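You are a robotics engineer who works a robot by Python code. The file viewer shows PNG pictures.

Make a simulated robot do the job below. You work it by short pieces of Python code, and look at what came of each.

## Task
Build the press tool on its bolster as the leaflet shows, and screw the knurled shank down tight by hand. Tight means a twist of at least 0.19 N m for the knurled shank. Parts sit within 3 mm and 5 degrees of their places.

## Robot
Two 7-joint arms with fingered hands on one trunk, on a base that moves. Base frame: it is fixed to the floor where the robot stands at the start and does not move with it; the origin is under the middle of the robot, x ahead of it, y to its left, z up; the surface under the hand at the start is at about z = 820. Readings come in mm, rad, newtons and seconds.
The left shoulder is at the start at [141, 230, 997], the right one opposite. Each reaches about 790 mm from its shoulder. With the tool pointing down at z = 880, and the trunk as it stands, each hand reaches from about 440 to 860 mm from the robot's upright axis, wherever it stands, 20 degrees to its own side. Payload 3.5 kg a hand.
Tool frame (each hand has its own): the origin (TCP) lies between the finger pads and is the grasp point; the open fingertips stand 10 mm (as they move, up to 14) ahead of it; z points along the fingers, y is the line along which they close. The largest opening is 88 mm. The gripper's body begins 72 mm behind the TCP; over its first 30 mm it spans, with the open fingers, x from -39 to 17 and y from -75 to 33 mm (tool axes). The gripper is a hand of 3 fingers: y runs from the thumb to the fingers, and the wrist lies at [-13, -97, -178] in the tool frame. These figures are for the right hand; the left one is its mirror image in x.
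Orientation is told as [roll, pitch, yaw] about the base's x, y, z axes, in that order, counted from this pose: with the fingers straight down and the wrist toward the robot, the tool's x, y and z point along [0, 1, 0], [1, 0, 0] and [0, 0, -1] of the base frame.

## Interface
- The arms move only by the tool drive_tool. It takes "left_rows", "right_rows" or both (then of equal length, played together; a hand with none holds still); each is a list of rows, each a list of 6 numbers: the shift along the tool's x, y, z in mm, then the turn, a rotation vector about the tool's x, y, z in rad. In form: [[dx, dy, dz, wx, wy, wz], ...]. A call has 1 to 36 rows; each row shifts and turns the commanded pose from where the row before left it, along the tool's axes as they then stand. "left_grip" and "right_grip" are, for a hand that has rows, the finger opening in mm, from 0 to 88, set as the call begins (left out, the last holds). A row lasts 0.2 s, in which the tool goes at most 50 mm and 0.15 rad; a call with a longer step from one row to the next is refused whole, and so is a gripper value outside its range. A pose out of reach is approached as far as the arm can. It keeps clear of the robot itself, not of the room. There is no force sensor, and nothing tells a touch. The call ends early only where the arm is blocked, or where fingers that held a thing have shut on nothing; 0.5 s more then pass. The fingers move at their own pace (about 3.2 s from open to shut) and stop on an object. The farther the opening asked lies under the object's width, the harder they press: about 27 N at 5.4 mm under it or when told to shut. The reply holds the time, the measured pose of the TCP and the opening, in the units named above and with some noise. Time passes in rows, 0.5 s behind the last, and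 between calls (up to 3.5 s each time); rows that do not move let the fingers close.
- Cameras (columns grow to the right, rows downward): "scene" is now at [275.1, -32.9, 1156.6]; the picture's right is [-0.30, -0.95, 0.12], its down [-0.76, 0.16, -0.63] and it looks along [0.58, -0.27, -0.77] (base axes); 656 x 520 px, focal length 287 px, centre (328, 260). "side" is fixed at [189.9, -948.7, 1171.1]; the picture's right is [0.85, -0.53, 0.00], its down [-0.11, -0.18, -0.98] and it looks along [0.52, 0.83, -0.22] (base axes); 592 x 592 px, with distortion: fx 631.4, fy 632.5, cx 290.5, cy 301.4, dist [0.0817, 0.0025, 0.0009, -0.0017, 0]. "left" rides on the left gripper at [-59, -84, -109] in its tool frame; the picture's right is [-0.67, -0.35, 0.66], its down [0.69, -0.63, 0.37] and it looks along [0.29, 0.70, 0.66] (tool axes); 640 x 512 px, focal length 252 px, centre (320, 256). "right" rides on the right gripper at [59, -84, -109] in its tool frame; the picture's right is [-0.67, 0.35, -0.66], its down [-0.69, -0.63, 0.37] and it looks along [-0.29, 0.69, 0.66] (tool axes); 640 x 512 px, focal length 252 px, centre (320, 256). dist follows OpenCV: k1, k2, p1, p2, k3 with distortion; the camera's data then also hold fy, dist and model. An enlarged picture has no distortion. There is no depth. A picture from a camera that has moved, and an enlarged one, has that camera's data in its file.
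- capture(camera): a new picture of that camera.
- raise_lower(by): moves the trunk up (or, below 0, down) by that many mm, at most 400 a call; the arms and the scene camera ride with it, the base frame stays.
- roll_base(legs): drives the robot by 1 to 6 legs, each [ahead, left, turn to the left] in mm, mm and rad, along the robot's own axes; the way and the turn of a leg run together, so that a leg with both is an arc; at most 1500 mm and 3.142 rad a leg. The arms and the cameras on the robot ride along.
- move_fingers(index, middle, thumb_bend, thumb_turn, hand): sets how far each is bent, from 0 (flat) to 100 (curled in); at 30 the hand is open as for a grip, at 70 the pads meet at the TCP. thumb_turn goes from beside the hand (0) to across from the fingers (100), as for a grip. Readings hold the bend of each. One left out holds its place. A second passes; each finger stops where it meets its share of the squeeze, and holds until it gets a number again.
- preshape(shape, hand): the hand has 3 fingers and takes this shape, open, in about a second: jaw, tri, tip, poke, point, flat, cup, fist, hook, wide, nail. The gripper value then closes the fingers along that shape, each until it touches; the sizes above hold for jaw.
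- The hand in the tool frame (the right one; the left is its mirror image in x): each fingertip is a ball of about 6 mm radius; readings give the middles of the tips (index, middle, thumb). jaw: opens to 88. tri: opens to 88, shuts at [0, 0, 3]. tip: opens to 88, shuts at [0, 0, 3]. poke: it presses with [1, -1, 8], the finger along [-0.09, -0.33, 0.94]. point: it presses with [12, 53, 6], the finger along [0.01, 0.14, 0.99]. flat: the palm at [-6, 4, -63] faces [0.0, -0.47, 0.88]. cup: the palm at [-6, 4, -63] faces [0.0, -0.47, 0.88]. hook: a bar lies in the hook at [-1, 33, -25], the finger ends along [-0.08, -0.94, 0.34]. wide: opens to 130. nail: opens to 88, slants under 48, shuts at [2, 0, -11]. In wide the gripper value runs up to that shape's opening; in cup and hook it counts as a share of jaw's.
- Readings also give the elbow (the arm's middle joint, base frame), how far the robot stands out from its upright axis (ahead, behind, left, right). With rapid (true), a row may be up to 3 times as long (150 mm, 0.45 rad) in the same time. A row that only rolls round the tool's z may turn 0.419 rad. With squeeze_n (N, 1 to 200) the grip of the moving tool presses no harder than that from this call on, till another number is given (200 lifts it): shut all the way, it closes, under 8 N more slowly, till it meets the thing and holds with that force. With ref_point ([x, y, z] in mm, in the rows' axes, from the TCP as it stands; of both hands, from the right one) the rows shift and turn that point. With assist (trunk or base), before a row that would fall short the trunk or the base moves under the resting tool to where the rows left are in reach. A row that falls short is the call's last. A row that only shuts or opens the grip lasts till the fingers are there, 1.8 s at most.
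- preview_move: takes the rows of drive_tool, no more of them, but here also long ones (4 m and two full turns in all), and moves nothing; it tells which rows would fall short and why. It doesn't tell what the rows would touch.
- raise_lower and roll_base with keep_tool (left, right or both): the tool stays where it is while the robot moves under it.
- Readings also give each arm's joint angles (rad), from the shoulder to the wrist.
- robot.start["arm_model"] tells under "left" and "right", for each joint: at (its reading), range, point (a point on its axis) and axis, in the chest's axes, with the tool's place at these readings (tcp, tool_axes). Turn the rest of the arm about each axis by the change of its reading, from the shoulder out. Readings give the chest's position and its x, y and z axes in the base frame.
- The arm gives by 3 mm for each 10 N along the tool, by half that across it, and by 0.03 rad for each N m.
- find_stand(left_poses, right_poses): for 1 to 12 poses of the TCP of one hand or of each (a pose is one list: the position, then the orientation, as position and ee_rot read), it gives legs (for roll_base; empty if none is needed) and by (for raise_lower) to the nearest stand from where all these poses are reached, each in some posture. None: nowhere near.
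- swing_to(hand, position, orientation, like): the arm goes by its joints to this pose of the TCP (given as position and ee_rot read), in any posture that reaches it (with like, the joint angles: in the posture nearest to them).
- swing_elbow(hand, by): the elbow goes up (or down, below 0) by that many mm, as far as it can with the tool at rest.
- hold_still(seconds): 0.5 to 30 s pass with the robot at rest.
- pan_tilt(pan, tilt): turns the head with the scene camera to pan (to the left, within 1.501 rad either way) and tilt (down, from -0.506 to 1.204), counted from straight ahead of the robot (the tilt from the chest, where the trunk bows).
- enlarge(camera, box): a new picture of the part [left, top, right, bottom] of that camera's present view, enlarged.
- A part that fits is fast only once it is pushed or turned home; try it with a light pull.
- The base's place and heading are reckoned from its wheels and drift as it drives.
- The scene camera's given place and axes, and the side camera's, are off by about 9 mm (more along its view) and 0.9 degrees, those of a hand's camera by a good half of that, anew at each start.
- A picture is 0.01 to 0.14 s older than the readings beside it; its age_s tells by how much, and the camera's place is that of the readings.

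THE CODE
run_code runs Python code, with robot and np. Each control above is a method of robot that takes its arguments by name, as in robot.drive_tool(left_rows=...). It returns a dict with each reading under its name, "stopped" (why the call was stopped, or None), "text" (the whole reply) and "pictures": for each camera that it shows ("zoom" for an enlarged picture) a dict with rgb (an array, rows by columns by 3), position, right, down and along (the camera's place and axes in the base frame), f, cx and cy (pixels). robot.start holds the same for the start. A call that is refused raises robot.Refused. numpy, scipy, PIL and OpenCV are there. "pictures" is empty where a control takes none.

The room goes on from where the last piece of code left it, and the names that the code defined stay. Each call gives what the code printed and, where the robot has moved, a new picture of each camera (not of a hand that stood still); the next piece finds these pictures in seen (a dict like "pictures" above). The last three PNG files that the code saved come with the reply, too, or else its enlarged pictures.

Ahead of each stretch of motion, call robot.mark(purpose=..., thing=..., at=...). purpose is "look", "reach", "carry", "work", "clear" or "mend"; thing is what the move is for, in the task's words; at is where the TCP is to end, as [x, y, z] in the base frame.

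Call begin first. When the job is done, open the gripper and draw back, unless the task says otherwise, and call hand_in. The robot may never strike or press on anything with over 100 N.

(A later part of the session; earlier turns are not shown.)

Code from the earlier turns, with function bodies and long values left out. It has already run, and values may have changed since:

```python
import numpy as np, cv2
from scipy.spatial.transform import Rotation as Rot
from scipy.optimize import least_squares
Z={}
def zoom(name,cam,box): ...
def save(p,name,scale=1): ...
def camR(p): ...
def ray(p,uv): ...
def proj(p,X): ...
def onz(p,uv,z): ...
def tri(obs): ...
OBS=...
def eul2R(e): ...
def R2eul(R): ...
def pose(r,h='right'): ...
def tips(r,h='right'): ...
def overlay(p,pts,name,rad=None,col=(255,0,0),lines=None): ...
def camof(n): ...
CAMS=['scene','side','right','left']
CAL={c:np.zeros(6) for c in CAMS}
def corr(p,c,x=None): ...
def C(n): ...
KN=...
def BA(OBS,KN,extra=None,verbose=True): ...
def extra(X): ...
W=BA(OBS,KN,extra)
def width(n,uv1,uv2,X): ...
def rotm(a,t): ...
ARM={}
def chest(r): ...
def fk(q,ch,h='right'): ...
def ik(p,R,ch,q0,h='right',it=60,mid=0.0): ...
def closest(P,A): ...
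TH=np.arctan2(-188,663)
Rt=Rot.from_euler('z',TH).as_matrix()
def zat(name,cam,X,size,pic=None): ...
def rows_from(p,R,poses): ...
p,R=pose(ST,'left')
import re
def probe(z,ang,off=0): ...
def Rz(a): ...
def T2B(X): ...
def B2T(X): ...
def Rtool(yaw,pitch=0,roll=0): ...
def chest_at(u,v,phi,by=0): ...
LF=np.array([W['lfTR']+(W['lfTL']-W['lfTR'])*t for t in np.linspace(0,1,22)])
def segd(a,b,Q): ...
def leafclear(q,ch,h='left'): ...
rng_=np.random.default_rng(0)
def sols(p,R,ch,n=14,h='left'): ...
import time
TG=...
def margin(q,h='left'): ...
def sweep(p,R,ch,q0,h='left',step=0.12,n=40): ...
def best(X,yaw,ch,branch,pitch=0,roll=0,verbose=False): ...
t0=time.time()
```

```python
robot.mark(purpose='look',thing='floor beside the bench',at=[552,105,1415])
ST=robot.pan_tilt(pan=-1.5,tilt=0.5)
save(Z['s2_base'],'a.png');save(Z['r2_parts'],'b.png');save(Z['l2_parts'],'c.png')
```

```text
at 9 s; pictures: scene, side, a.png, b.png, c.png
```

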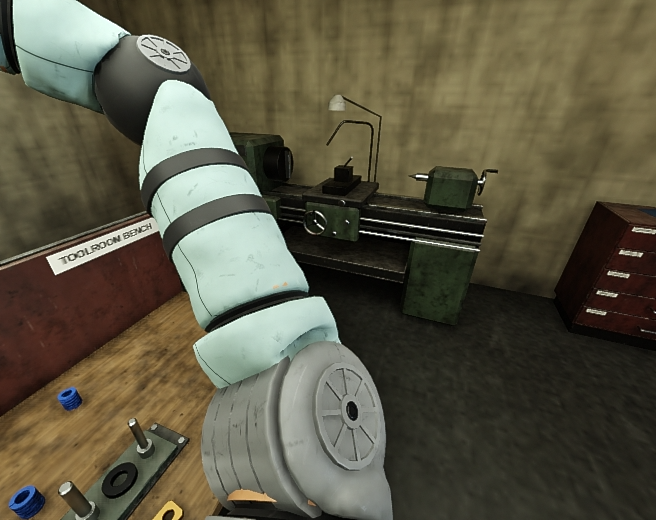

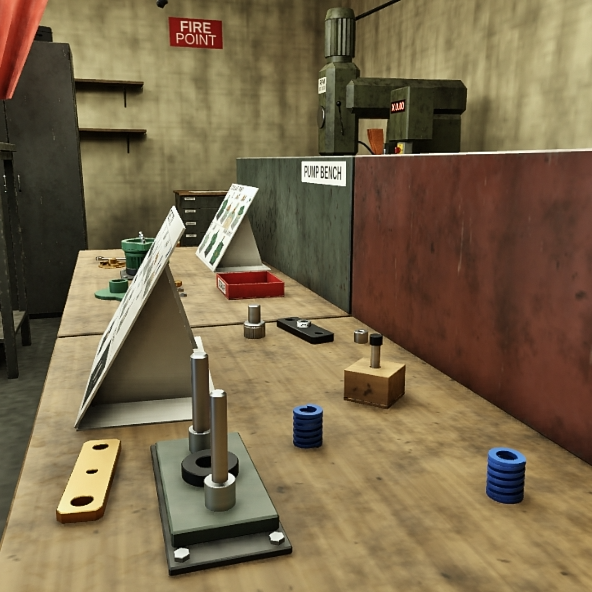

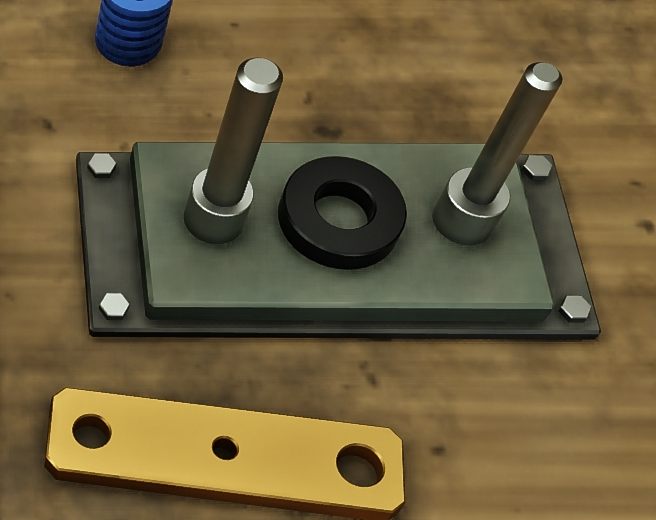

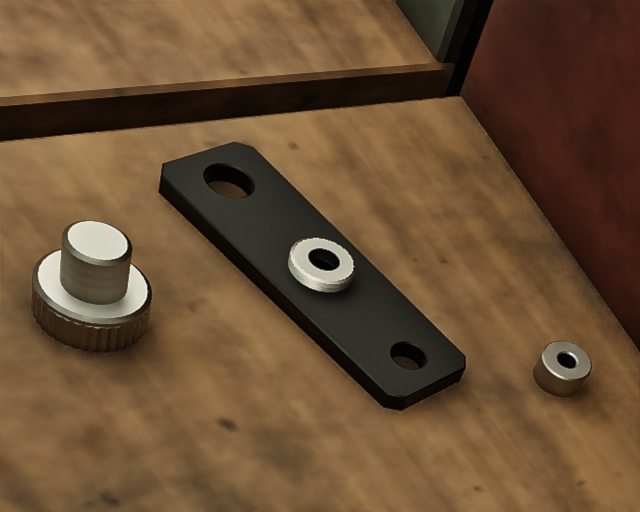

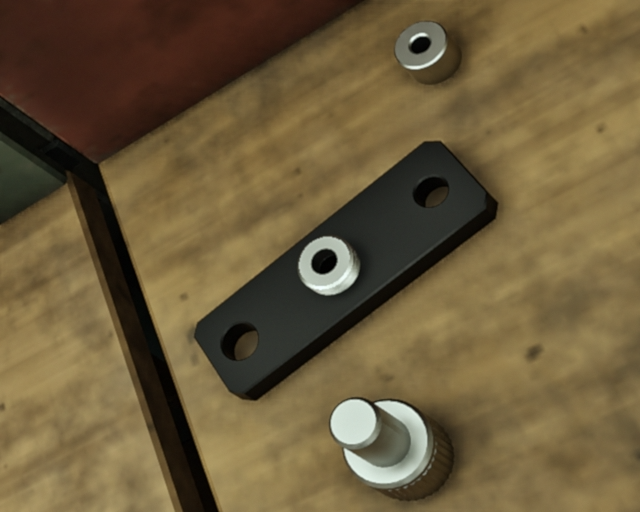

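```python
T2=np.vstack([tips(ST,'right'),tips(ST,'left')])
zat('l2_punch','left',W['punch'],110,Z['l2'])
zoom('l2_tips','left',[255,195,365,283])
zoom('l2_thumb','left',[305,305,415,393])
zat('s3_base','scene',W['seat'],180)
save(Z['l2_punch'],'a.png');overlay(C('l2_tips'),T2[3:],'b.png',6);overlay(C('l2_thumb'),T2[3:],'c.png',6)
```

```text
at 9 s; pictures: a.png, b.png, c.png
```

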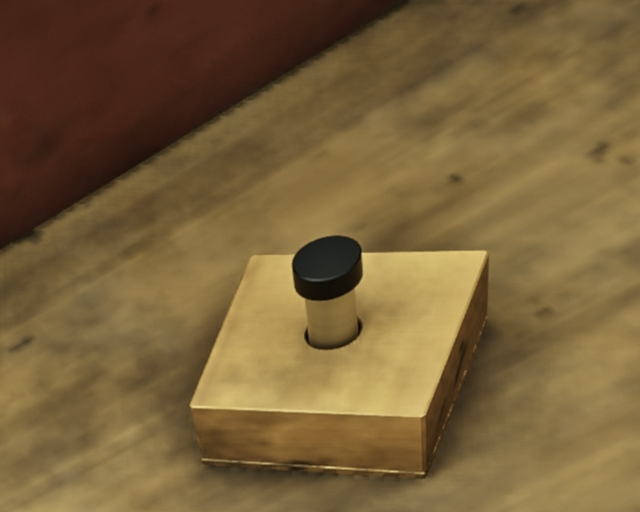

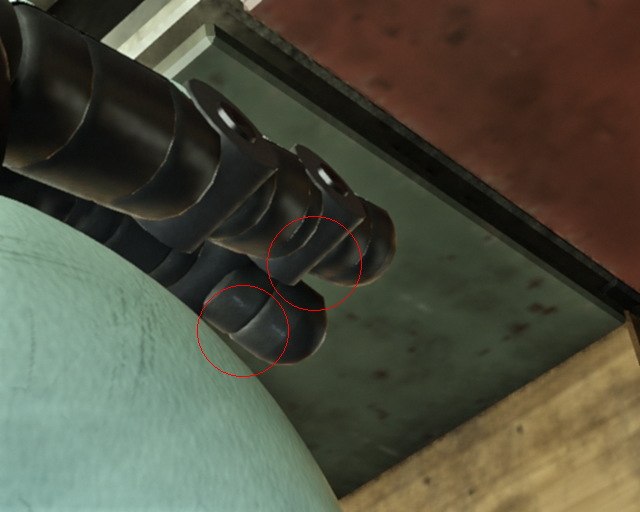

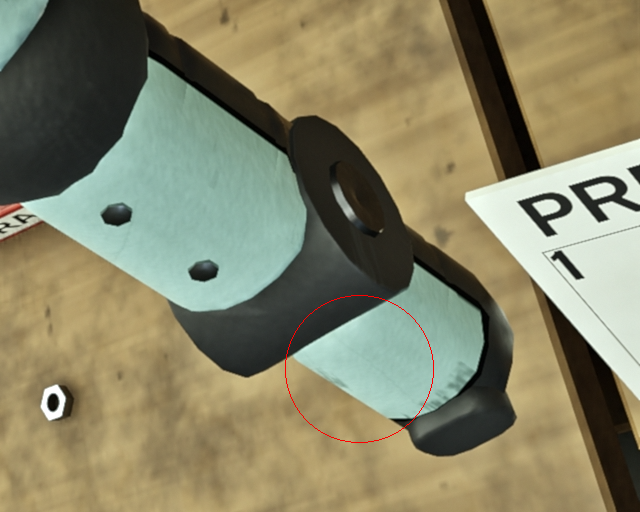

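```python
pts=[W[k] for k in ['pA','pB','seat','bolt1','bolt2','bolt3','bolt4','stS','stM','stL','spr1']]
overlay(C('r2_base'),pts,'a.png');overlay(C('s3_base'),pts,'b.png')
```

```text
at 9 s; pictures: a.png, b.png
```

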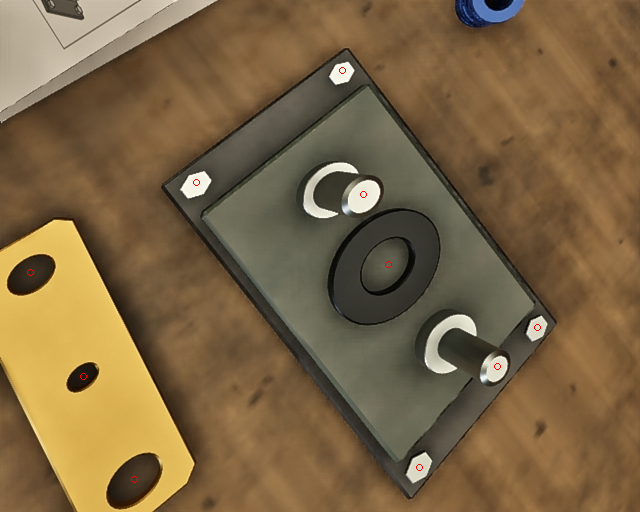

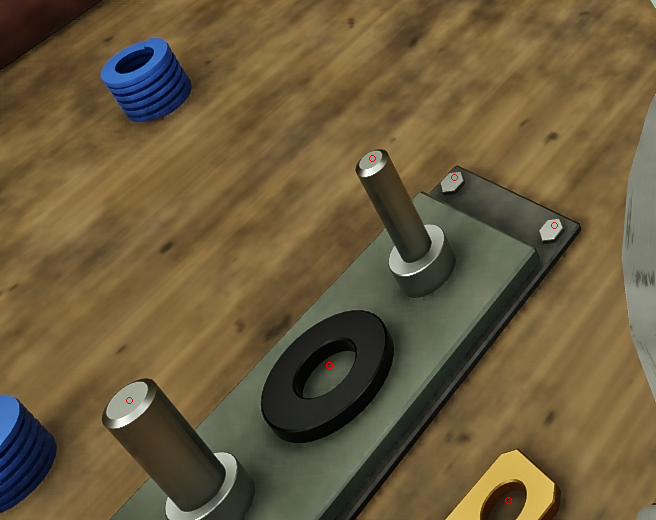

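```python
def add(n,**kw):
    for k,uv in kw.items(): OBS.setdefault(k,[]).append((n,uv))
add('s2_base',pA=(261,71.5),pB=(545,72),seat=(345,204),bolt1=(102,163),bolt2=(114,304.5),bolt3=(538,166),bolt4=(576,307),stS=(92,431),stM=(226,448),stL=(361,465))
add('r2_base',pA=(364,194),pB=(496,367),seat=(387.5,266),bolt1=(342,73),bolt2=(196.5,184),bolt3=(537,328),bolt4=(419.5,467),stS=(31,274),stM=(83,377),stL=(134,480))
add('s3_base',pA=(127.5,402),pB=(371,160),seat=(325,369.5),bolt3=(452,181),bolt4=(551,229),spr2=(134,61))
add('r2_parts',die=(567,360),tpS=(408,356),tpM=(324,259),tpL=(229,181),shank=(97,241))
add('l2_parts',die=(420,44.5),tpS=(431,192),tpM=(324,261.5),tpL=(240,342),shank=(353,422))
add('l2_punch',punch=(327,259),blk1=(424,417),blk2=(488,251),blk3=(191,407))
add('l2_thumb',lfTL=(466,200))
KN+=[('l2_tips',(350,240),T2[3],.7),('l2_tips',(281,319),T2[4],.7),('l2_thumb',(437,349),T2[5],1.2)]
def extra(X):
    o=[(X['pA'][2]-X['pB'][2])/1.0,(X['spr1'][2]-X['spr2'][2])/.5,(X['stS'][2]-X['stL'][2])/.2,(X['tpS'][2]-X['tpL'][2])/.2]
    o+=[(X['bolt1'][2]-X[b][2])/.2 for b in('bolt2','bolt3','bolt4')]
    d=np.linalg.norm(X['pA']-X['pB'])
    o+=[(np.linalg.norm(X['tpS']-X['tpL'])-d)/.2,(np.linalg.norm(X['stS']-X['stL'])-d)/.2]
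    o+=list(((X['pA']+X['pB'])/2-X['seat'])[:2]/.1)
    return o
W=BA(OBS,KN,extra)
for k in W: print(k,B2T(W[k]).round(1))
```

```text
rms 0.627855400169002
scene [ 7.127 -3.004  4.258] [  1.222 -12.067  -3.387] sd [0.522 0.549 0.359] [0.728 0.89  0.589]
side [-5.902  2.96   2.955] [ 0.674  2.272 -0.933] sd [1.297 1.275 1.422] [1.386 1.475 1.336]
right [ 1.663 -3.863 -0.498] [6.93  1.099 5.176] sd [0.48  0.564 0.611] [1.025 0.883 0.953]
left [-4.549  9.599 -6.241] [ 4.951 -5.764  6.408] sd [0.591 0.631 0.875] [1.708 1.089 1.287]
pA [ 460.8 -312.   957.8] [0.4 0.6 0.6] [0.3, 0.5, 0.2, 0.7, 0.9, 0.3]
pB [ 426.9 -431.3  957.7] [0.5 0.7 0.6] [0.3, 0.5, 0.6, 0.7, 0.6]
seat [ 443.8 -371.7  857.9] [0.4 0.6 0.7] [0.2, 0.2, 0.4, 0.6, 0.1, 0.6]
bolt1 [ 516.6 -275.1  833.2] [0.5 0.6 0.7] [0.5, 0.3, 0.1, 0.2]
bolt2 [ 433.8 -251.5  833.2] [0.4 0.6 0.7] [0.0, 0.3, 0.2, 0.2]
bolt3 [ 454.  -492.7  833.3] [0.6 0.8 0.7] [0.5, 0.3, 0.6, 0.3, 0.1]
bolt4 [ 371.2 -468.8  833.2] [0.5 0.8 0.7] [1.0, 0.4, 0.2, 0.3, 0.3]
spr1 [ 600.8 -323.1  865.4] [0.6 0.7 0.7] [0.3, 0.2, 0.3]
spr2 [ 710.3 -536.2  865.4] [0.8 1.  0.7] [0.3, 0.2, 0.2]
stS [ 371.5 -217.4  832.1] [0.4 0.5 0.8] [0.1, 0.1, 0.3, 0.3]
stM [ 346.6 -274.4  832.2] [0.4 0.6 0.8] [0.1, 0.0, 0.2, 0.3]
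stL [ 321.5 -330.8  832.1] [0.4 0.6 0.8] [0.1, 0.2, 0.4, 0.5]
punch [ 773.4 -244.1  917.9] [0.9 0.8 0.8] [0.2, 0.5, 0.0, 0.3]
die [942.    2.6 844.5] [1.2 0.9 1.1] [0.3, 0.4, 0.4, 0.2, 0.2]
tpS [876.2  52.2 838. ] [1.  0.8 0.9] [0.3, 0.6, 0.4, 0.3, 0.3]
tpM [881.3 114.  847.9] [1.2 0.9 1.1] [0.4, 0.3, 0.1, 0.2, 0.3]
tpL [885.5 175.7 838. ] [1.1 0.8 0.9] [0.1, 0.6, 0.1, 0.2, 0.5]
shank [783.7 149.7 887.2] [1.  0.9 1.2] [0.6, 0.4, 0.2, 0.4]
blk1 [ 727.3 -230.3  868.4] [0.8 0.8 0.9] [0.6, 0.4, 0.3, 0.6]
blk2 [ 759.8 -290.7  869. ] [0.9 0.8 0.8] [0.9, 0.4, 0.6, 0.6]
blk3 [ 787.6 -197.6  869.3] [0.9 0.8 0.9] [0.5, 0.4, 0.2, 0.2]
lfTR [ 502.7 -178.7 1085.7] [0.5 0.6 0.6] [0.2, 0.2, 0.3]
lfTL [ 645.7  214.2 1085.5] [0.9 0.8 0.9] [0.6, 0.1, 0.6]
lfBR [ 362.5 -128.   826.5] [0.6 0.7 1.1] [0.8, 0.7, 0.3]
pA [ 528.5 -174.5  957.8]
pB [ 528.4 -298.5  957.7]
seat [ 528.4 -236.5  857.9]
bolt1 [ 572.  -123.8  833.2]
bolt2 [ 486.  -123.7  833.2]
bolt3 [ 571.2 -350.2  833.3]
bolt4 [ 485.  -349.7  833.2]
spr1 [ 666.1 -146.9  865.4]
spr2 [ 829.7 -322.1  865.4]
stS [ 416.8 -107.8  832.1]
stM [ 408.3 -169.4  832.2]
stL [ 399.6 -230.6  832.1]
punch [810.6 -23.9 917.9]
die [905.6 259.5 844.5]
tpS [828.7 289.2 838. ]
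tpM [816.8 350.1 847.9]
tpL [803.9 410.6 838. ]
shank [713.1 357.8 887.2]
blk1 [762.5 -23.2 868.4]
blk2 [810.3 -72.4 869. ]
blk3 [811.6  24.7 869.3]
lfTR [ 532.4  -34.8 1085.7]
lfTL [ 562.8  382.2 1085.5]
lfBR [383.7 -24.3 826.5]
at 9 s; pictures: none, as the robot has not moved
```

```python
def leg_to(r,u,v,phi):
    x,y,hd=r['robot x, y, heading'];G=T2B([u,v,0]);th=np.radians(phi)+TH-hd
    d=Rz(-hd)[:2,:2]@(G[:2]-[x,y])
    V=np.eye(2) if abs(th)<1e-4 else np.array([[np.sin(th),-(1-np.cos(th))],[1-np.cos(th),np.sin(th)]])/th
    a=np.linalg.solve(V,d);return [float(a[0]),float(a[1]),float(th)]
for n,r_ in [('l0',robot.start),('l2',ST),('l2_tips',ST),('l2_thumb',ST)]:
    p,R=pose(r_,'left');print(n,R.T@(Z[n]['position']-p),Rot.from_matrix(R.T@camR(Z[n])).as_rotvec())
legs=[leg_to(ST,105,85,-90),[0,40,0]];print(legs)
robot.mark(purpose='reach',thing='die button',at=[942,3,835])
ST=robot.roll_base(legs=legs);print(ST['stopped'])
ST=robot.pan_tilt(pan=1.05,tilt=0.85)
print(ST['text'])
```

```text
l0 [ -59.909  -81.97  -109.678] [-0.725 -0.818 -2.284]
l2 [ -58.582  -84.554 -108.812] [-0.725 -0.82  -2.283]
l2_tips [ -58.782  -84.655 -109.012] [-0.725 -0.82  -2.283]
l2_thumb [ -58.782  -84.655 -109.012] [-0.725 -0.82  -2.283]
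[[36.44536388869619, 152.04336812542596, -1.8481027653979938], [0, 40, 0]]
None
time_s: 17.6
left_position: [129.2, -516.8, 1415.7]
left_ee_rot: [0.002, 0.007, -1.819]
left_finger_gap: 87.7
left_shape: jaw
left_bend: [30.0, 30.0, 30.0, 97.0]
left_fingertips: [[-4.6, 48.6, 2.4], [9.1, 50.2, 2.5], [0.5, -50.0, 1.0]]
left_joint angles: [2.007, 0.84, -1.262, 1.272, 2.082, -1.85, 1.466]
left_elbow: [404.3, -304.4, 1485.9]
right_position: [-197.5, -387.5, 1468.2]
right_ee_rot: [0.002, -0.001, -1.821]
right_finger_gap: 87.5
right_shape: jaw
right_bend: [30.0, 30.0, 30.0, 97.0]
right_fingertips: [[5.7, 48.6, 2.8], [-9.0, 49.9, 3.5], [0.1, -51.0, 1.4]]
right_joint angles: [2.379, 1.206, -1.787, 1.388, -1.747, 1.627, -3.004]
right_elbow: [-267.8, -31.6, 1541.7]
trunk travel left (down, up): [-380.0, 74.0]
robot x, y, heading: [164.1, 40.5, -1.819]
stands out: [615.0, 263.0, 386.0, 474.0]
chest position: [168.2, 65.5, 1306.5]
chest axes: [[-0.247, -0.9688, -0.0185], [0.969, -0.2471, 0.0005], [-0.005, -0.0178, 0.9998]]
head pan, tilt: [1.051, 0.848]
at 18 s; pictures: scene, right, left, side
```

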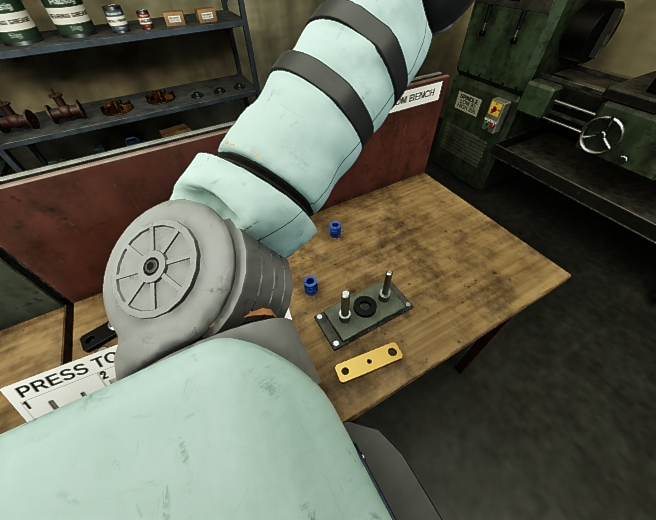

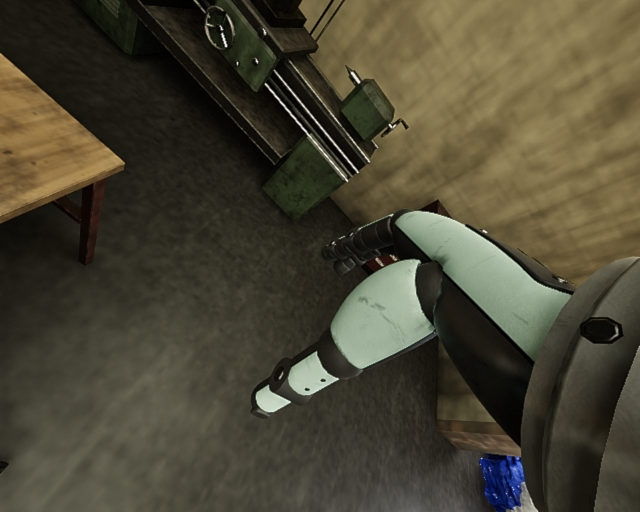

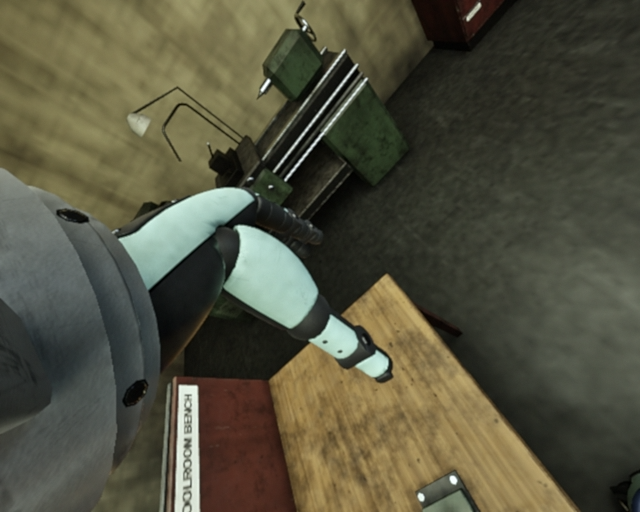

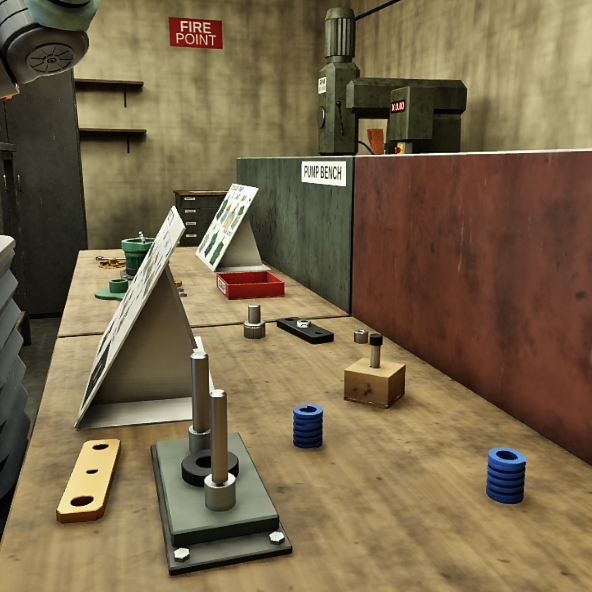

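```python
Z['s4']=seen['scene'];Z['l4']=seen['left']
p,R=pose(ST,'left');print(R.T@(Z['l4']['position']-p),Rot.from_matrix(R.T@camR(Z['l4'])).as_rotvec())
p,R=pose(ST,'right');print(R.T@(seen['right']['position']-p))
zat('s4_base','scene',W['seat']+[-10,40,0],170)
zoom('l4_base','left',[390,424,500,512])
zoom('x','side',[0,380,120,500])
pts=[W[k] for k in ['pA','pB','seat','bolt1','bolt2','bolt3','bolt4','stS','stM','stL','spr1']]
overlay(C('s4_base'),pts,'a.png');overlay(C('l4_base'),pts,'b.png');save(Z['x'],'c.png')
zoom('s4_far','scene',[20,300,130,387]);zat('s4_spr','scene',(W['spr1']+W['spr2'])/2,110)
```

```text
[ -58.382  -85.057 -109.924] [-0.725 -0.82  -2.282]
[  57.864  -84.91  -109.869]
at 18 s; pictures: a.png, b.png, c.png
```

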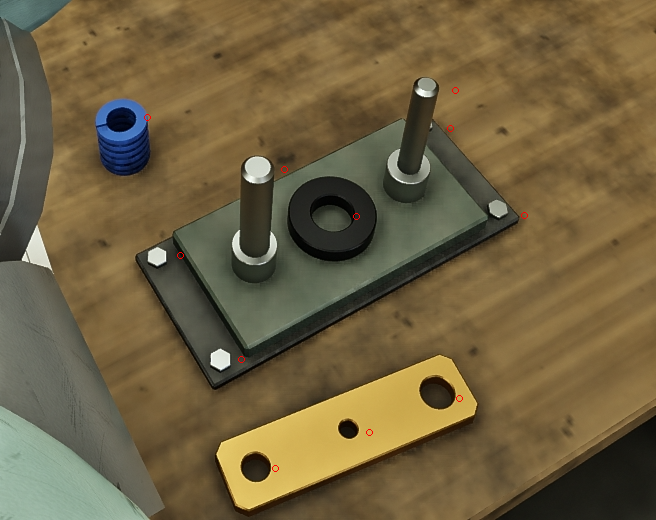

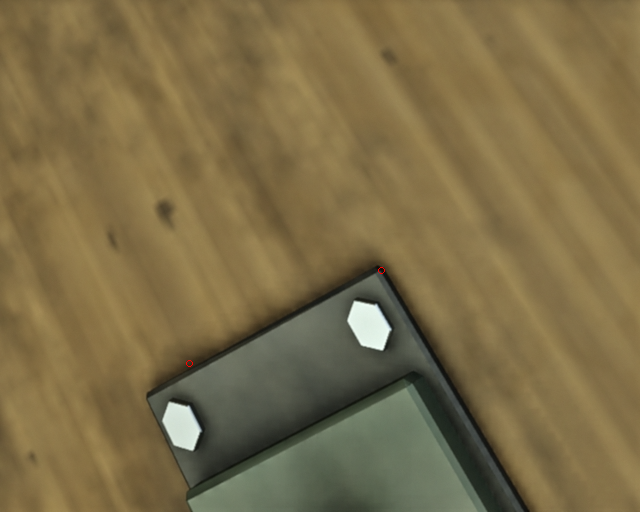

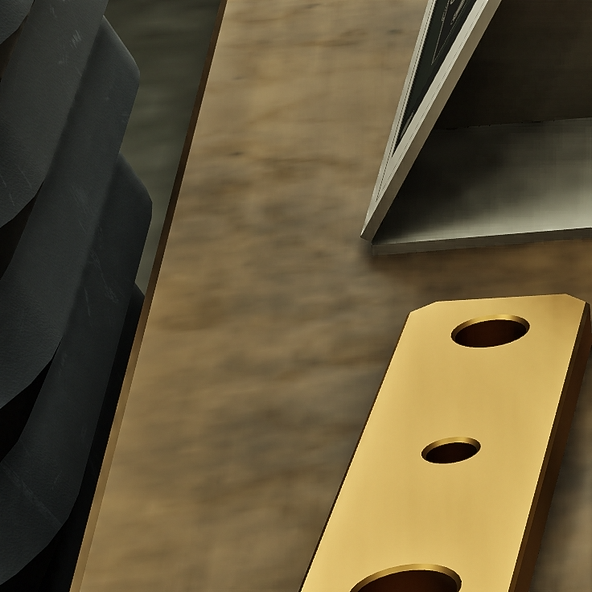

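```python
save(Z['s4_far'],'a.png');save(Z['s4_spr'],'b.png')
```

```text
at 18 s; pictures: a.png, b.png
```

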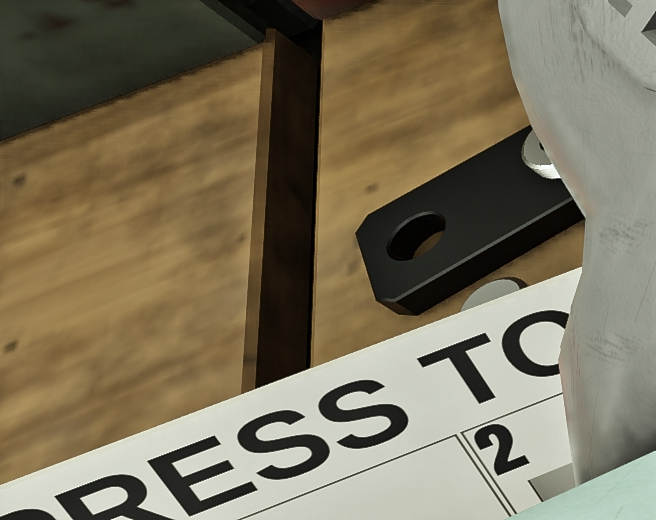

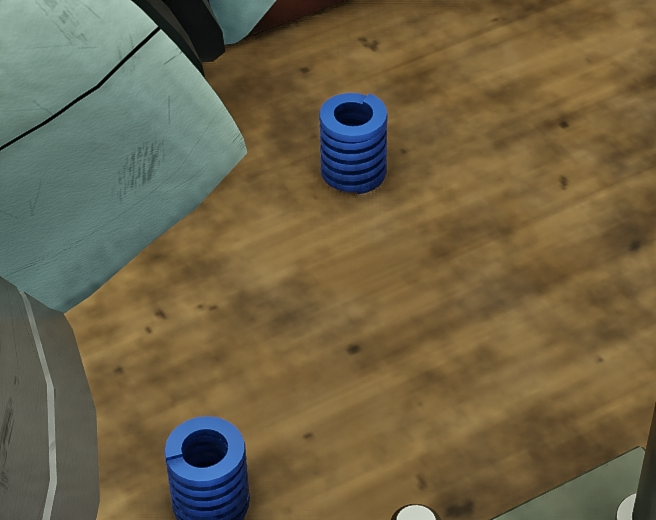

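```python
STAND={'s4':1,'l4':1};CUR=1;DS={0:np.zeros(3),1:np.zeros(3)};GO={}
def grp(n): return 'sd' if n.startswith('sd') else n.split('_')[0]
for n in Z:
    if n[0] in 'slr' and grp(n) not in STAND: STAND[grp(n)]=0
def mv(X,d): return Rz(d[2])@np.array(X,float)+[d[0],d[1],0]
def full(p,c,x,d,g=None):
    q=corr(p,c,x);Rm=Rz(d[2]);q['position']=Rm@q['position']+[d[0],d[1],0]+(0 if g is None else g)
    for k in('right','down','along'): q[k]=Rm@q[k]
    return q
def C(n): return full(Z[n],camof(n),CAL[camof(n)],DS[STAND.get(grp(n),CUR)],GO.get(grp(n)))
KN=[k+(0,) for k in KN]
def BA(verbose=True):
    names=[k for k in OBS if len(OBS[k])>1]
    X0=np.array([tri([(C(n),uv) for n,uv in OBS[k]])[0] for k in names])
    pics=sorted({n for k in names for n,_ in OBS[k]}|{k[0] for k in KN})
    for n in pics: STAND.setdefault(grp(n),CUR)
    gs=sorted({grp(n) for n in pics}-{'sd'});sts=[s for s in DS if s!=CUR]
    sig={'scene':[5,5,8,.009,.009,.009],'side':[5,5,8,.009,.009,.009],'right':[4,4,5,.006,.006,.006],'left':[4,4,5,.006,.006,.006]}
    byp={n:([i for i,k in enumerate(names) for m,_ in OBS[k] if m==n],np.array([uv for k in names for m,uv in OBS[k] if m==n],float)) for n in pics}
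    i1=24+3*len(sts);i2=i1+3*len(gs)
    def res(v):
        cal={c:v[6*i:6*i+6] for i,c in enumerate(CAMS)};ds=dict(zip(sts,v[24:i1].reshape(-1,3)));ds[CUR]=np.zeros(3)
        go=dict(zip(gs,v[i1:i2].reshape(-1,3)));XA=v[i2:].reshape(-1,3);X=dict(zip(names,XA))
        cp={n:full(Z[n],camof(n),cal[camof(n)],ds[STAND[grp(n)]],go.get(grp(n))) for n in pics}
        out=[]
        for n in pics:
            idx,uv=byp[n]
            if idx: p=cp[n];out.append(((proj(p,XA[idx])-uv)/np.hypot(0.8,0.0006*p['f'])).ravel())
        for n,uv,Xk,s,st in KN:
            p=cp[n];Xk=mv(Xk,ds[st]);out.append((proj(p,Xk)[0]-uv)*((Xk-p['position'])@p['along'])/p['f']/s)
        for c in CAMS: out.append(cal[c]/sig[c])
        out.append(v[i1:i2]/0.7);out.append(np.array(extra(X)))
        return np.concatenate(out)
    v0=np.r_[np.concatenate([CAL[c] for c in CAMS]),np.concatenate([DS[s] for s in sts]),np.concatenate([GO.get(g,np.zeros(3)) for g in gs]),X0.ravel()]
    xs=np.r_[np.tile([1,1,1,.002,.002,.002],4),np.tile([1,1,.002],len(sts)),np.ones(len(v0)-i1)]
    s=least_squares(res,v0,x_scale=xs,loss='soft_l1',f_scale=3,max_nfev=25,ftol=1e-4)
    for i,c in enumerate(CAMS): CAL[c]=s.x[6*i:6*i+6]
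    for st,d in zip(sts,s.x[24:i1].reshape(-1,3)): DS[st]=d
    for g,d in zip(gs,s.x[i1:i2].reshape(-1,3)): GO[g]=d
    sd=np.sqrt(np.diag(np.linalg.inv(s.jac.T@s.jac)))
    X=dict(zip(names,s.x[i2:].reshape(-1,3)))
    print('rms',np.sqrt(np.mean(s.fun**2)).round(2),'max',abs(s.fun).max().round(1),DS)
    if verbose:
        for i,c in enumerate(CAMS): print(c,CAL[c][:3],CAL[c][3:]*1000)
        print({g:GO[g].round(1).tolist() for g in gs})
        for i,k in enumerate(names): print(k,B2T(X[k]).round(1),sd[i2+3*i:i2+3+3*i].round(1),tri([(C(n),uv) for n,uv in OBS[k]])[1])
    return X
add('s4_base',pA=(258,167),pB=(427,85.5),seat=(333,214),bolt1=(157,256.5),bolt2=(220,359),bolt4=(498,208),stS=(256,467),stM=(348.5,428.5),stL=(437.5,392.5),spr1=(121,120))
add('s4_far',tpL=(416,236));add('s4_spr',spr2=(353.5,114),spr1=(205,448));add('l4_base',bolt3=(183,426),bolt4=(369,325))
t0=time.time();W=BA();print(time.time()-t0)
```

```text
rms 0.53 max 2.3 {0: array([ 3.313, -3.292,  0.03 ]), 1: array([0., 0., 0.])}
scene [ 6.756 -1.579  4.236] [  2.803 -11.332  -3.381]
side [-5.841  3.162  1.749] [ 0.278  2.258 -0.23 ]
right [ 2.069 -2.334 -0.348] [8.154 0.069 6.426]
left [-5.104  9.322 -6.239] [ 3.708 -4.467  6.319]
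{'l0': [-1.0, 0.4, 0.1], 'l2': [0.6, 0.2, 0.1], 'l4': [-0.5, -0.0, -0.2], 'r0': [0.3, 0.4, -0.4], 'r2': [-0.2, -0.4, 0.4], 's0': [0.2, -0.4, -0.1], 's2': [-0.3, 0.2, -0.4], 's3': [-0.1, 0.1, -0.2], 's4': [0.5, 0.0, 0.0], 'sc1': [-0.0, -0.3, 0.6]}
pA [ 537.3 -161.3  957.2] [0.9 0.9 0.7] [0.3, 0.4, 0.2, 0.3, 0.6, 0.4, 0.5]
pB [ 540.7 -285.4  957.2] [1.  0.9 0.7] [0.3, 0.3, 0.4, 0.4, 0.5, 0.4]
seat [ 538.9 -223.4  857.2] [0.9 0.9 0.8] [0.3, 0.2, 0.3, 0.5, 0.3, 0.5, 0.4]
bolt1 [ 579.3 -109.3  832.6] [1.  0.9 0.8] [0.5, 0.0, 0.0, 0.4, 0.0]
bolt2 [ 493.3 -111.7  832.5] [0.9 0.8 0.8] [0.1, 0.1, 0.3, 0.1, 0.2]
bolt3 [ 585.1 -335.5  832.6] [1.  1.  0.8] [0.0, 0.3, 0.5, 0.2, 0.3, 0.2]
bolt4 [ 499.  -338.   832.6] [1.  0.9 0.8] [1.1, 0.3, 0.4, 0.2, 0.2, 0.3, 0.3]
spr1 [ 674.1 -129.7  864.8] [1.  0.9 0.8] [0.3, 0.1, 0.3, 0.3, 0.2]
spr2 [ 842.9 -300.5  865. ] [1.3 1.2 0.8] [0.3, 0.2, 0.4, 0.2]
stS [423.4 -97.8 831.6] [0.9 0.8 0.8] [0.0, 0.0, 0.1, 0.0, 0.1]
stM [ 416.7 -159.8  831.6] [0.9 0.9 0.9] [0.1, 0.0, 0.2, 0.1, 0.2]
stL [ 409.9 -221.2  831.5] [0.9 0.9 0.8] [0.1, 0.1, 0.2, 0.2, 0.1]
punch [815.3  -2.3 917.1] [1.1 1.  0.8] [0.4, 0.3, 0.0, 0.1]
die [902.  284.5 843.3] [1.4 1.2 1.1] [0.4, 0.3, 0.4, 0.2, 0.1]
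tpS [824.  312.  836.9] [1.3 1.1 0.9] [0.5, 0.1, 0.3, 0.3, 0.2]
tpM [810.3 372.6 846.7] [1.4 1.2 1.1] [0.2, 0.4, 0.2, 0.2, 0.1]
tpL [795.6 432.8 836.9] [1.4 1.2 0.9] [0.3, 0.3, 0.1, 0.1, 0.2, 0.2]
shank [706.3 376.9 886.6] [1.3 1.1 1.1] [0.4, 0.3, 0.3, 0.4]
blk1 [766.9  -3.1 867.6] [1.1 1.  0.8] [0.4, 0.1, 0.3, 0.3]
blk2 [816.2 -50.9 868.2] [1.2 1.1 0.8] [0.7, 0.1, 0.6, 0.3]
blk3 [814.8  46.4 868.3] [1.2 1.  0.9] [0.6, 0.2, 0.2, 0.3]
lfTR [ 537.   -21.8 1085.1] [0.9 0.9 0.6] [0.1, 0.2, 0.2]
lfTL [ 555.5  396.9 1085.3] [1.2 1.  0.8] [0.6, 0.4, 0.5]
lfBR [387.8 -15.7 826.2] [1. 1. 1.] [0.6, 0.5, 0.3]
5.497413158416748
at 18 s; pictures: none, as the robot has not moved
```

```python
from scipy.interpolate import PchipInterpolator
def setframe():
    global TH,Rt,LF
    d=W['pA']-W['pB'];d2=W['bolt1']+W['bolt2']-W['bolt3']-W['bolt4'];d=d+d2
    TH=np.arctan2(d[1],d[0])-np.pi/2;Rt=Rz(TH);LF=np.array([W['lfTR']+(W['lfTL']-W['lfTR'])*t for t in np.linspace(0,1,22)])
setframe();print(TH,{k:B2T(W[k]).round(1).tolist() for k in ['pA','pB','seat','die']})
def tpose(p,R):
    e=R2eul(R);return np.r_[B2T(p),(np.degrees(e[2]-TH)+180)%360-180,np.degrees(e[1]),np.degrees(e[0])]
CMD={}
def sync(r=None):
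    CMD['p'],CMD['R']=pose(r or ST,'left')
def plan(wps,step=40,rot=0.13,ease=True):
    """wps: [u,v,z,yaw(deg),pitch,roll] in the bench frame"""
    a=tpose(CMD['p'],CMD['R']);w=[np.r_[np.array(x,float),np.zeros(6-len(x))] for x in wps]
    a[3]+=360*round((w[0][3]-a[3])/360);w=np.array([a]+w)
    d=np.diff(w,axis=0);L=np.r_[0,np.cumsum(np.maximum(np.maximum(np.linalg.norm(d[:,:3],axis=1)/step,np.radians(np.linalg.norm(d[:,3:],axis=1))/rot),1e-3))]
    f=PchipInterpolator(L,w);s=np.linspace(0,L[-1],600);F=f(s);d=np.diff(F,axis=0)
    c=np.r_[0,np.cumsum(np.maximum(np.maximum(np.linalg.norm(d[:,:3],axis=1)/step,np.radians(np.linalg.norm(d[:,3:],axis=1))/rot),1e-9))]
    n=max(1,int(np.ceil(c[-1]-1e-6)))
    while True:
        wt=np.minimum(1,np.minimum(np.arange(n)+1,n-np.arange(n))/3) if ease else np.ones(n)
        if wt.sum()>=c[-1]-1e-6:break
        n+=1
    G=f(np.interp(np.cumsum(wt)/wt.sum()*c[-1],c,s))
    return [(T2B(g[:3]),Rtool(*g[3:])) for g in G]
def prev(poses):
    return robot.preview_move(left_rows=rows_from(CMD['p'],CMD['R'],poses))['text'].split('\n')[0]
LOG=[]
def report():
    p,R=pose(ST,'left');s='t %.1f stopped %s\n read %s\n cmd  %s\n gap %.1f tips %s bend %s\n q %s elbow %s leaf %.0f chest %s'%(ST['time_s'],ST['stopped'],tpose(p,R).round(2),tpose(CMD['p'],CMD['R']).round(2),ST['left_finger_gap'],ST['left_fingertips'],ST['left_bend'],ST['left_joint angles'],B2T(ST['left_elbow']).round(),leafclear(ST['left_joint angles'],chest(ST)),ST['chest position'])
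    if 'left' in ST['pictures']:
        c=ST['pictures']['left'];s+='\n cam-read %s cam-cmd %s'%((R.T@(c['position']-p)).round(1),(CMD['R'].T@(c['position']-CMD['p'])).round(1))
    print(s)
def go(poses,grip=None,extra=0,quiet=False,**kw):
    global ST
    rows=rows_from(CMD['p'],CMD['R'],poses)+[[0.]*6]*extra
    if grip is not None: kw['left_grip']=float(grip)
    ST=robot.drive_tool(left_rows=rows,**kw)
    if poses: CMD['p'],CMD['R']=np.array(poses[-1][0]),poses[-1][1]
    LOG.append((dict(CMD),{k:v for k,v in ST.items() if k!='pictures'},{k:v for k,v in ST['pictures'].get('left',{}).items() if k!='rgb'}))
    if not quiet or ST['stopped']: report()
    if ST['stopped']: print(ST['text'])
    return ST
def sim(poses,q=None,every=3):
    q=np.array(ST['left_joint angles']) if q is None else q;ch=chest(ST)
    for i,(p,R) in enumerate(poses):
        q,e=ik(p,R,ch,q,'left',it=25,mid=0.03)
        if i%every==0 or i==len(poses)-1: print(i,tpose(p,R)[:4].round(),q.round(2),'err %.3f'%e,'leaf %.0f'%leafclear(q,ch))
    return q
ST=robot.raise_lower(by=-35);sync();report()
D=B2T(W['die'])
ps=plan([[560,-400,1300,-50],[800,-60,1150,5],[885,215,980,45],[D[0]-3,D[1]-4,905,52]],step=46,rot=0.14)
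print(len(ps),prev(ps));sim(ps)
for b in(1,-1):print(best([D[0],D[1],840],52,chest(ST),b))
```

```text
-0.2503769988808251 {'pA': [532.9, -175.2, 957.2], 'pB': [533.1, -299.3, 957.2], 'seat': [533.0, -237.3, 857.2], 'die': [909.0, 261.0, 843.3]}
t 18.7 stopped None
 read [ 252.57 -466.15 1381.7   -89.93    0.06   -0.06]
 cmd  [ 252.57 -466.15 1381.7   -89.93    0.06   -0.06]
 gap 87.7 tips [[-4.6, 48.6, 2.4], [9.1, 50.2, 2.5], [0.5, -50.0, 1.0]] bend [30.0, 30.0, 30.0, 97.0]
 q [2.019, 0.855, -1.243, 1.302, 2.087, -1.876, 1.494] elbow [ 469. -201. 1449.] leaf 208 chest [166.9, 61.2, 1270.0]
29 left hand would fall short: row 19, 20, 21, 22 (row 19: joint 2 at its end (1 is at the shoulder); short by 31.0 mm and 0.07 rad; another posture of the arm reaches the last pose; with assist the robot looks for a place from which the rows are in reach)
0 [ 267. -466. 1379.  -88.] [ 2.01  0.88 -1.25  1.31  2.09 -1.89  1.51] err 0.000 leaf 208
3 [ 383. -454. 1354.  -75.] [ 1.95  1.15 -1.3   1.51  2.07 -1.92  1.64] err 0.000 leaf 207
6 [ 507. -421. 1319.  -59.] [ 1.87  1.44 -1.36  1.67  2.03 -1.94  1.77] err 0.000 leaf 200
9 [ 617. -361. 1275.  -40.] [ 1.77  1.72 -1.4   1.82  1.97 -1.96  1.94] err 0.000 leaf 191
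12 [ 696. -262. 1234.  -23.] [ 1.63  2.05 -1.41  2.    1.92 -1.93  2.07] err 0.000 leaf 185
15 [ 758. -152. 1191.   -8.] [ 1.47  2.37 -1.48  2.12  1.8  -1.75  2.07] err 0.000 leaf 187
18 [ 808.  -39. 1140.    8.] [ 1.29  2.56 -1.67  2.12  1.62 -1.47  2.08] err 0.065 leaf 191
21 [ 844.   76. 1082.   25.] [ 0.82  2.56 -1.84  2.02  1.46 -0.91  2.19] err 0.056 leaf 187
24 [ 874.  184. 1011.   40.] [ 0.76  2.36 -2.22  1.77  1.37 -0.56  2.36] err 0.000 leaf 185
27 [903. 251. 918.  51.] [ 0.25  1.84 -2.21  1.39  1.97 -0.09  2.08] err 0.000 leaf 151
28 [906. 257. 905.  52.] [ 0.05  1.79 -2.02  1.34  2.14 -0.11  1.95] err 0.000 leaf 144
(np.float64(0.84), 118, array([-0.32,  1.59, -1.53,  1.14, -1.43,  0.23, -1.  ]), array([ 687.,  105., 1254.]))
(np.float64(0.81), 116, array([-0.21,  1.59, -1.68,  1.13,  1.92, -0.19,  2.19]), array([ 688.,   97., 1251.]))
at 19 s; pictures: scene, right, left, side
```

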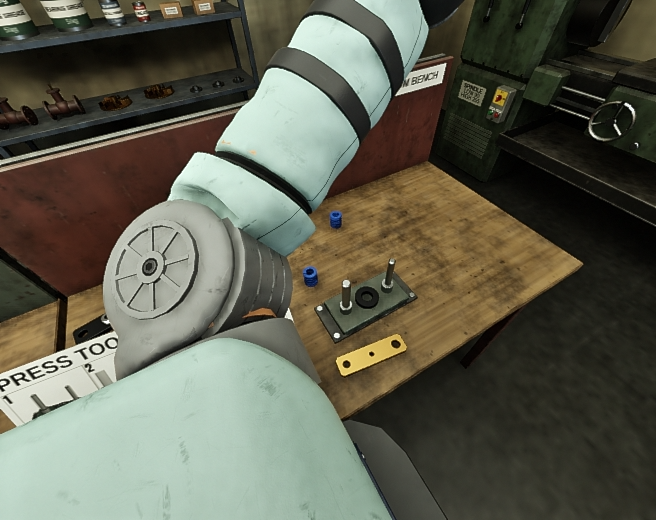

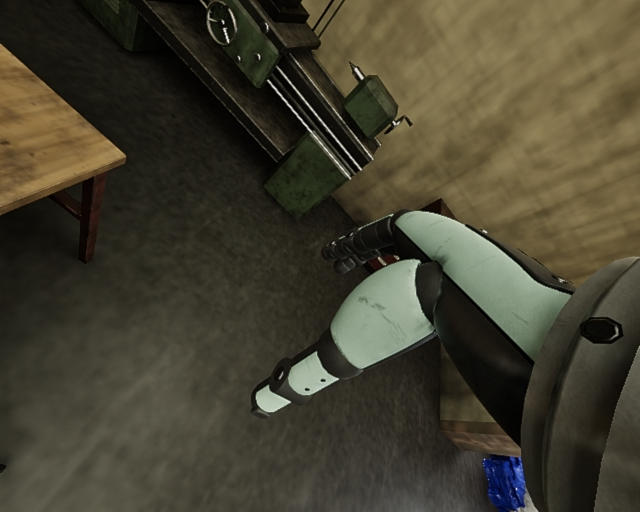

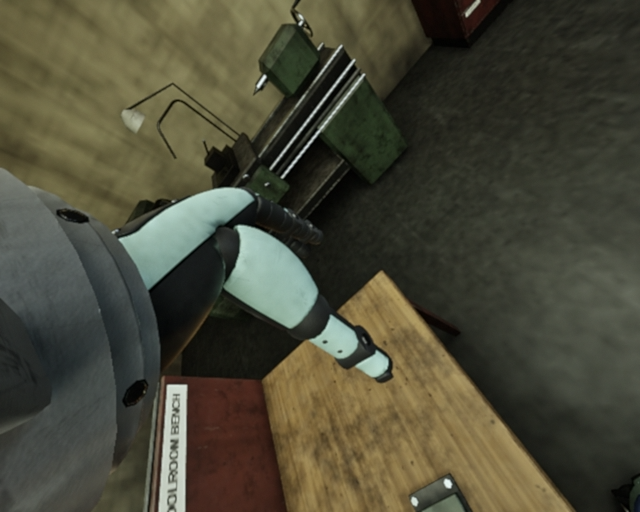

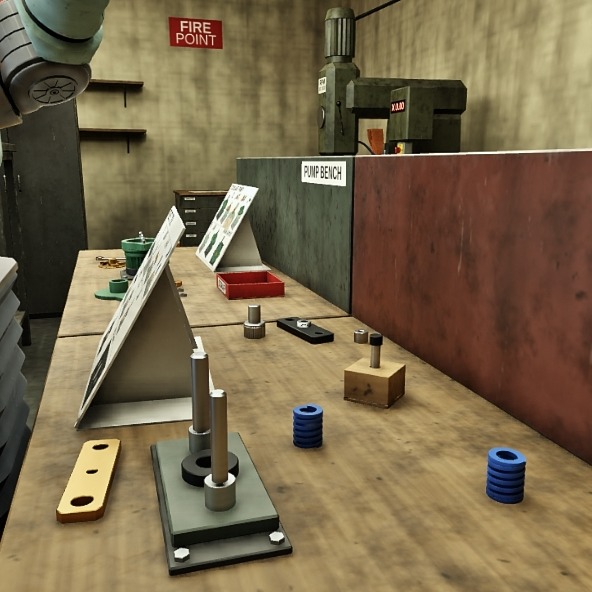

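```python
def simswing(q1,every=2,q0=None,verbose=True):
    q0=np.array(ST['left_joint angles']) if q0 is None else q0;ch=chest(ST);a=fk(q0,ch,'left')[0];b=fk(q1,ch,'left')[0];mx=0
    for i,t in enumerate(np.linspace(0,1,21)):
        q=q0+(q1-q0)*t;x,R,P,A=fk(q,ch,'left');dv=segd(a,b,x[None]);mx=max(mx,dv)
        if verbose and i%every==0: print(tpose(x,R).round(),'wrist',B2T(P[5]).round(),'dev %.0f leaf %.0f'%(dv,leafclear(q,ch)))
    return mx
for X,yaw in [([700,-330,1150],-25),([800,-150,1050],-5),([880,200,980],40)]:
    for b in (1,-1):
        s=best(X,yaw,chest(ST),b);print(X,b,s)
        if s is not None and s[2][4]+s[2][6]<0: simswing(s[2],4)
```

```text
[700, -330, 1150] 1 (np.float64(0.44), 190, array([ 1.96,  1.82, -2.04,  1.85, -2.42,  1.56, -2.03]), array([ 665.,    2., 1384.]))
[ 254. -466. 1379.  -90.   -0.    0.] wrist [ 266. -364. 1561.] dev 0 leaf 208
[ 362. -572. 1466. -121.  -31.   46.] wrist [ 338. -374. 1531.] dev 172 leaf 208
[ 391. -576. 1542. -155.    2.  111.] wrist [ 413. -374. 1492.] dev 239 leaf 207
[ 375. -534. 1453. -125.   59. -179.] wrist [ 488. -358. 1445.] dev 148 leaf 203
[ 486. -466. 1254.  -33.   39.  -55.] wrist [ 556. -325. 1392.] dev 68 leaf 198
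[ 697. -333. 1153.  -26.   -0.   -0.] wrist [ 611. -277. 1335.] dev 0 leaf 190
[700, -330, 1150] -1 (np.float64(0.7), 126, array([ 0.36,  1.53, -0.09,  1.81,  1.67, -2.1 ,  2.09]), array([ 683.,   -5., 1268.]))
[800, -150, 1050] 1 (np.float64(0.38), 182, array([ 0.98,  2.19, -1.6 ,  2.01, -2.41,  1.15, -1.55]), array([ 656.,  101., 1400.]))
[ 254. -466. 1379.  -90.   -0.    0.] wrist [ 266. -364. 1561.] dev 0 leaf 208
[ 430. -579. 1385. -108.  -27.   36.] wrist [ 387. -396. 1476.] dev 193 leaf 202
[ 535. -587. 1397. -141.   -4.   95.] wrist [ 499. -381. 1386.] dev 266 leaf 184
[ 551. -528. 1300. -138.   56.  141.] wrist [ 594. -323. 1308.] dev 206 leaf 173
[ 630. -382. 1110.   -4.   53.  -52.] wrist [ 662. -233. 1254.] dev 135 leaf 174
[ 801. -148. 1050.   -5.   -0.    0.] wrist [ 700. -128. 1233.] dev 0 leaf 182
[800, -150, 1050] -1 (np.float64(0.38), 182, array([ 0.92,  2.19, -1.55,  2.01,  1.36, -1.13,  2.22]), array([ 655.,   98., 1403.]))
[880, 200, 980] 1 (np.float64(0.44), 176, array([-0.14,  2.12, -1.7 ,  1.72, -2.39,  0.17, -0.2 ]), array([ 659.,   62., 1402.]))
[ 254. -466. 1379.  -90.   -0.    0.] wrist [ 266. -364. 1561.] dev 0 leaf 208
[ 516. -574. 1241.  -86.  -17.   30.] wrist [ 427. -434. 1369.] dev 278 leaf 183
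[ 714. -528. 1132. -108.   -2.   76.] wrist [ 581. -374. 1183.] dev 395 leaf 140
[ 790. -391. 1008. -129.   50.  102.] wrist [ 702. -211. 1069.] dev 381 leaf 134
[ 827. -125.  896.   73.   60.  -23.] wrist [ 774.  -13. 1065.] dev 262 leaf 154
[878. 201. 978.  40.   0.   0.] wrist [ 793.  145. 1162.] dev 0 leaf 176
[880, 200, 980] -1 (np.float64(0.44), 177, array([-0.63,  2.13, -1.3 ,  1.72,  0.22, -0.12, -2.55]), array([ 661.,   38., 1394.]))
[ 254. -466. 1379.  -90.   -0.    0.] wrist [ 266. -364. 1561.] dev 0 leaf 208
[ 472. -513. 1155. -105.   11.   20.] wrist [ 440. -436. 1347.] dev 248 leaf 173
[ 693. -403.  969. -124.   38.   39.] wrist [ 599. -355. 1150.] dev 364 leaf 123
[ 851. -207.  892.  162.   71.    0.] wrist [ 715. -174. 1048.] dev 330 leaf 126
[909.  -2. 902.  76.  34. -42.] wrist [ 777.   17. 1064.] dev 199 leaf 154
[879. 198. 979.  40.   0.  -0.] wrist [ 793.  143. 1162.] dev 0 leaf 177
at 19 s; pictures: none, as the robot has not moved
```

```python
def swing(X,yaw,like,pitch=0,roll=0):
    global ST
    p,R=T2B(X),Rtool(yaw,pitch,roll)
    try:
        ST=robot.swing_to(hand='left',position=[float(a) for a in p],orientation=[float(a) for a in R2eul(R)],like=[float(a) for a in like])
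    except robot.Refused as e:
        print('refused',e);return False
    CMD['p'],CMD['R']=p,R;report();return True
robot.mark(purpose='reach',thing='die button',at=list(map(float,W['die']-[0,0,4])))
if swing([700,-330,1150],-25,[1.7,1.8,-1.8,1.85,-2.42,1.56,-2.0]):
    ps=plan([[815,-120,1040,0],[880,130,970,32],[D[0]-3,D[1]-6,905,52]],step=46,rot=0.14)
    print(len(ps),prev(ps));sim(ps)
```

```text
t 23.8 stopped None
 read [ 700.45 -330.97 1150.7   -24.96   -0.11   -0.06]
 cmd  [ 700. -330. 1150.  -25.    0.    0.]
 gap 87.8 tips [[-4.6, 48.6, 2.4], [9.1, 50.2, 2.5], [0.5, -50.0, 1.0]] bend [30.0, 30.0, 30.0, 97.0]
 q [1.665, 1.845, -1.738, 1.861, -2.44, 1.578, -2.04] elbow [ 669.    4. 1376.] leaf 183 chest [167.8, 62.2, 1270.8]
17 every row is in reach
0 [ 708. -319. 1143.  -24.] [ 1.63  1.86 -1.71  1.87 -2.45  1.59 -2.03] err 0.000 leaf 183
3 [ 765. -229. 1089.  -13.] [ 1.38  2.07 -1.71  1.97 -2.46  1.41 -1.82] err 0.000 leaf 180
6 [ 817. -115. 1038.    1.] [ 1.12  2.22 -1.79  1.99 -2.44  1.14 -1.51] err 0.000 leaf 179
9 [ 853.   11. 1004.   16.] [ 0.9   2.3  -1.95  1.94 -2.4   0.86 -1.19] err 0.000 leaf 181
12 [882. 138. 967.  33.] [ 0.74  2.19 -2.2   1.74 -2.27  0.52 -0.83] err 0.000 leaf 180
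15 [904. 242. 913.  50.] [ 0.39  1.82 -2.35  1.39 -1.42  0.08 -0.9 ] err 0.000 leaf 150
16 [906. 255. 905.  52.] [ 0.1   1.79 -2.06  1.34 -1.11  0.11 -1.19] err 0.000 leaf 145
at 24 s; pictures: scene, left, side
```

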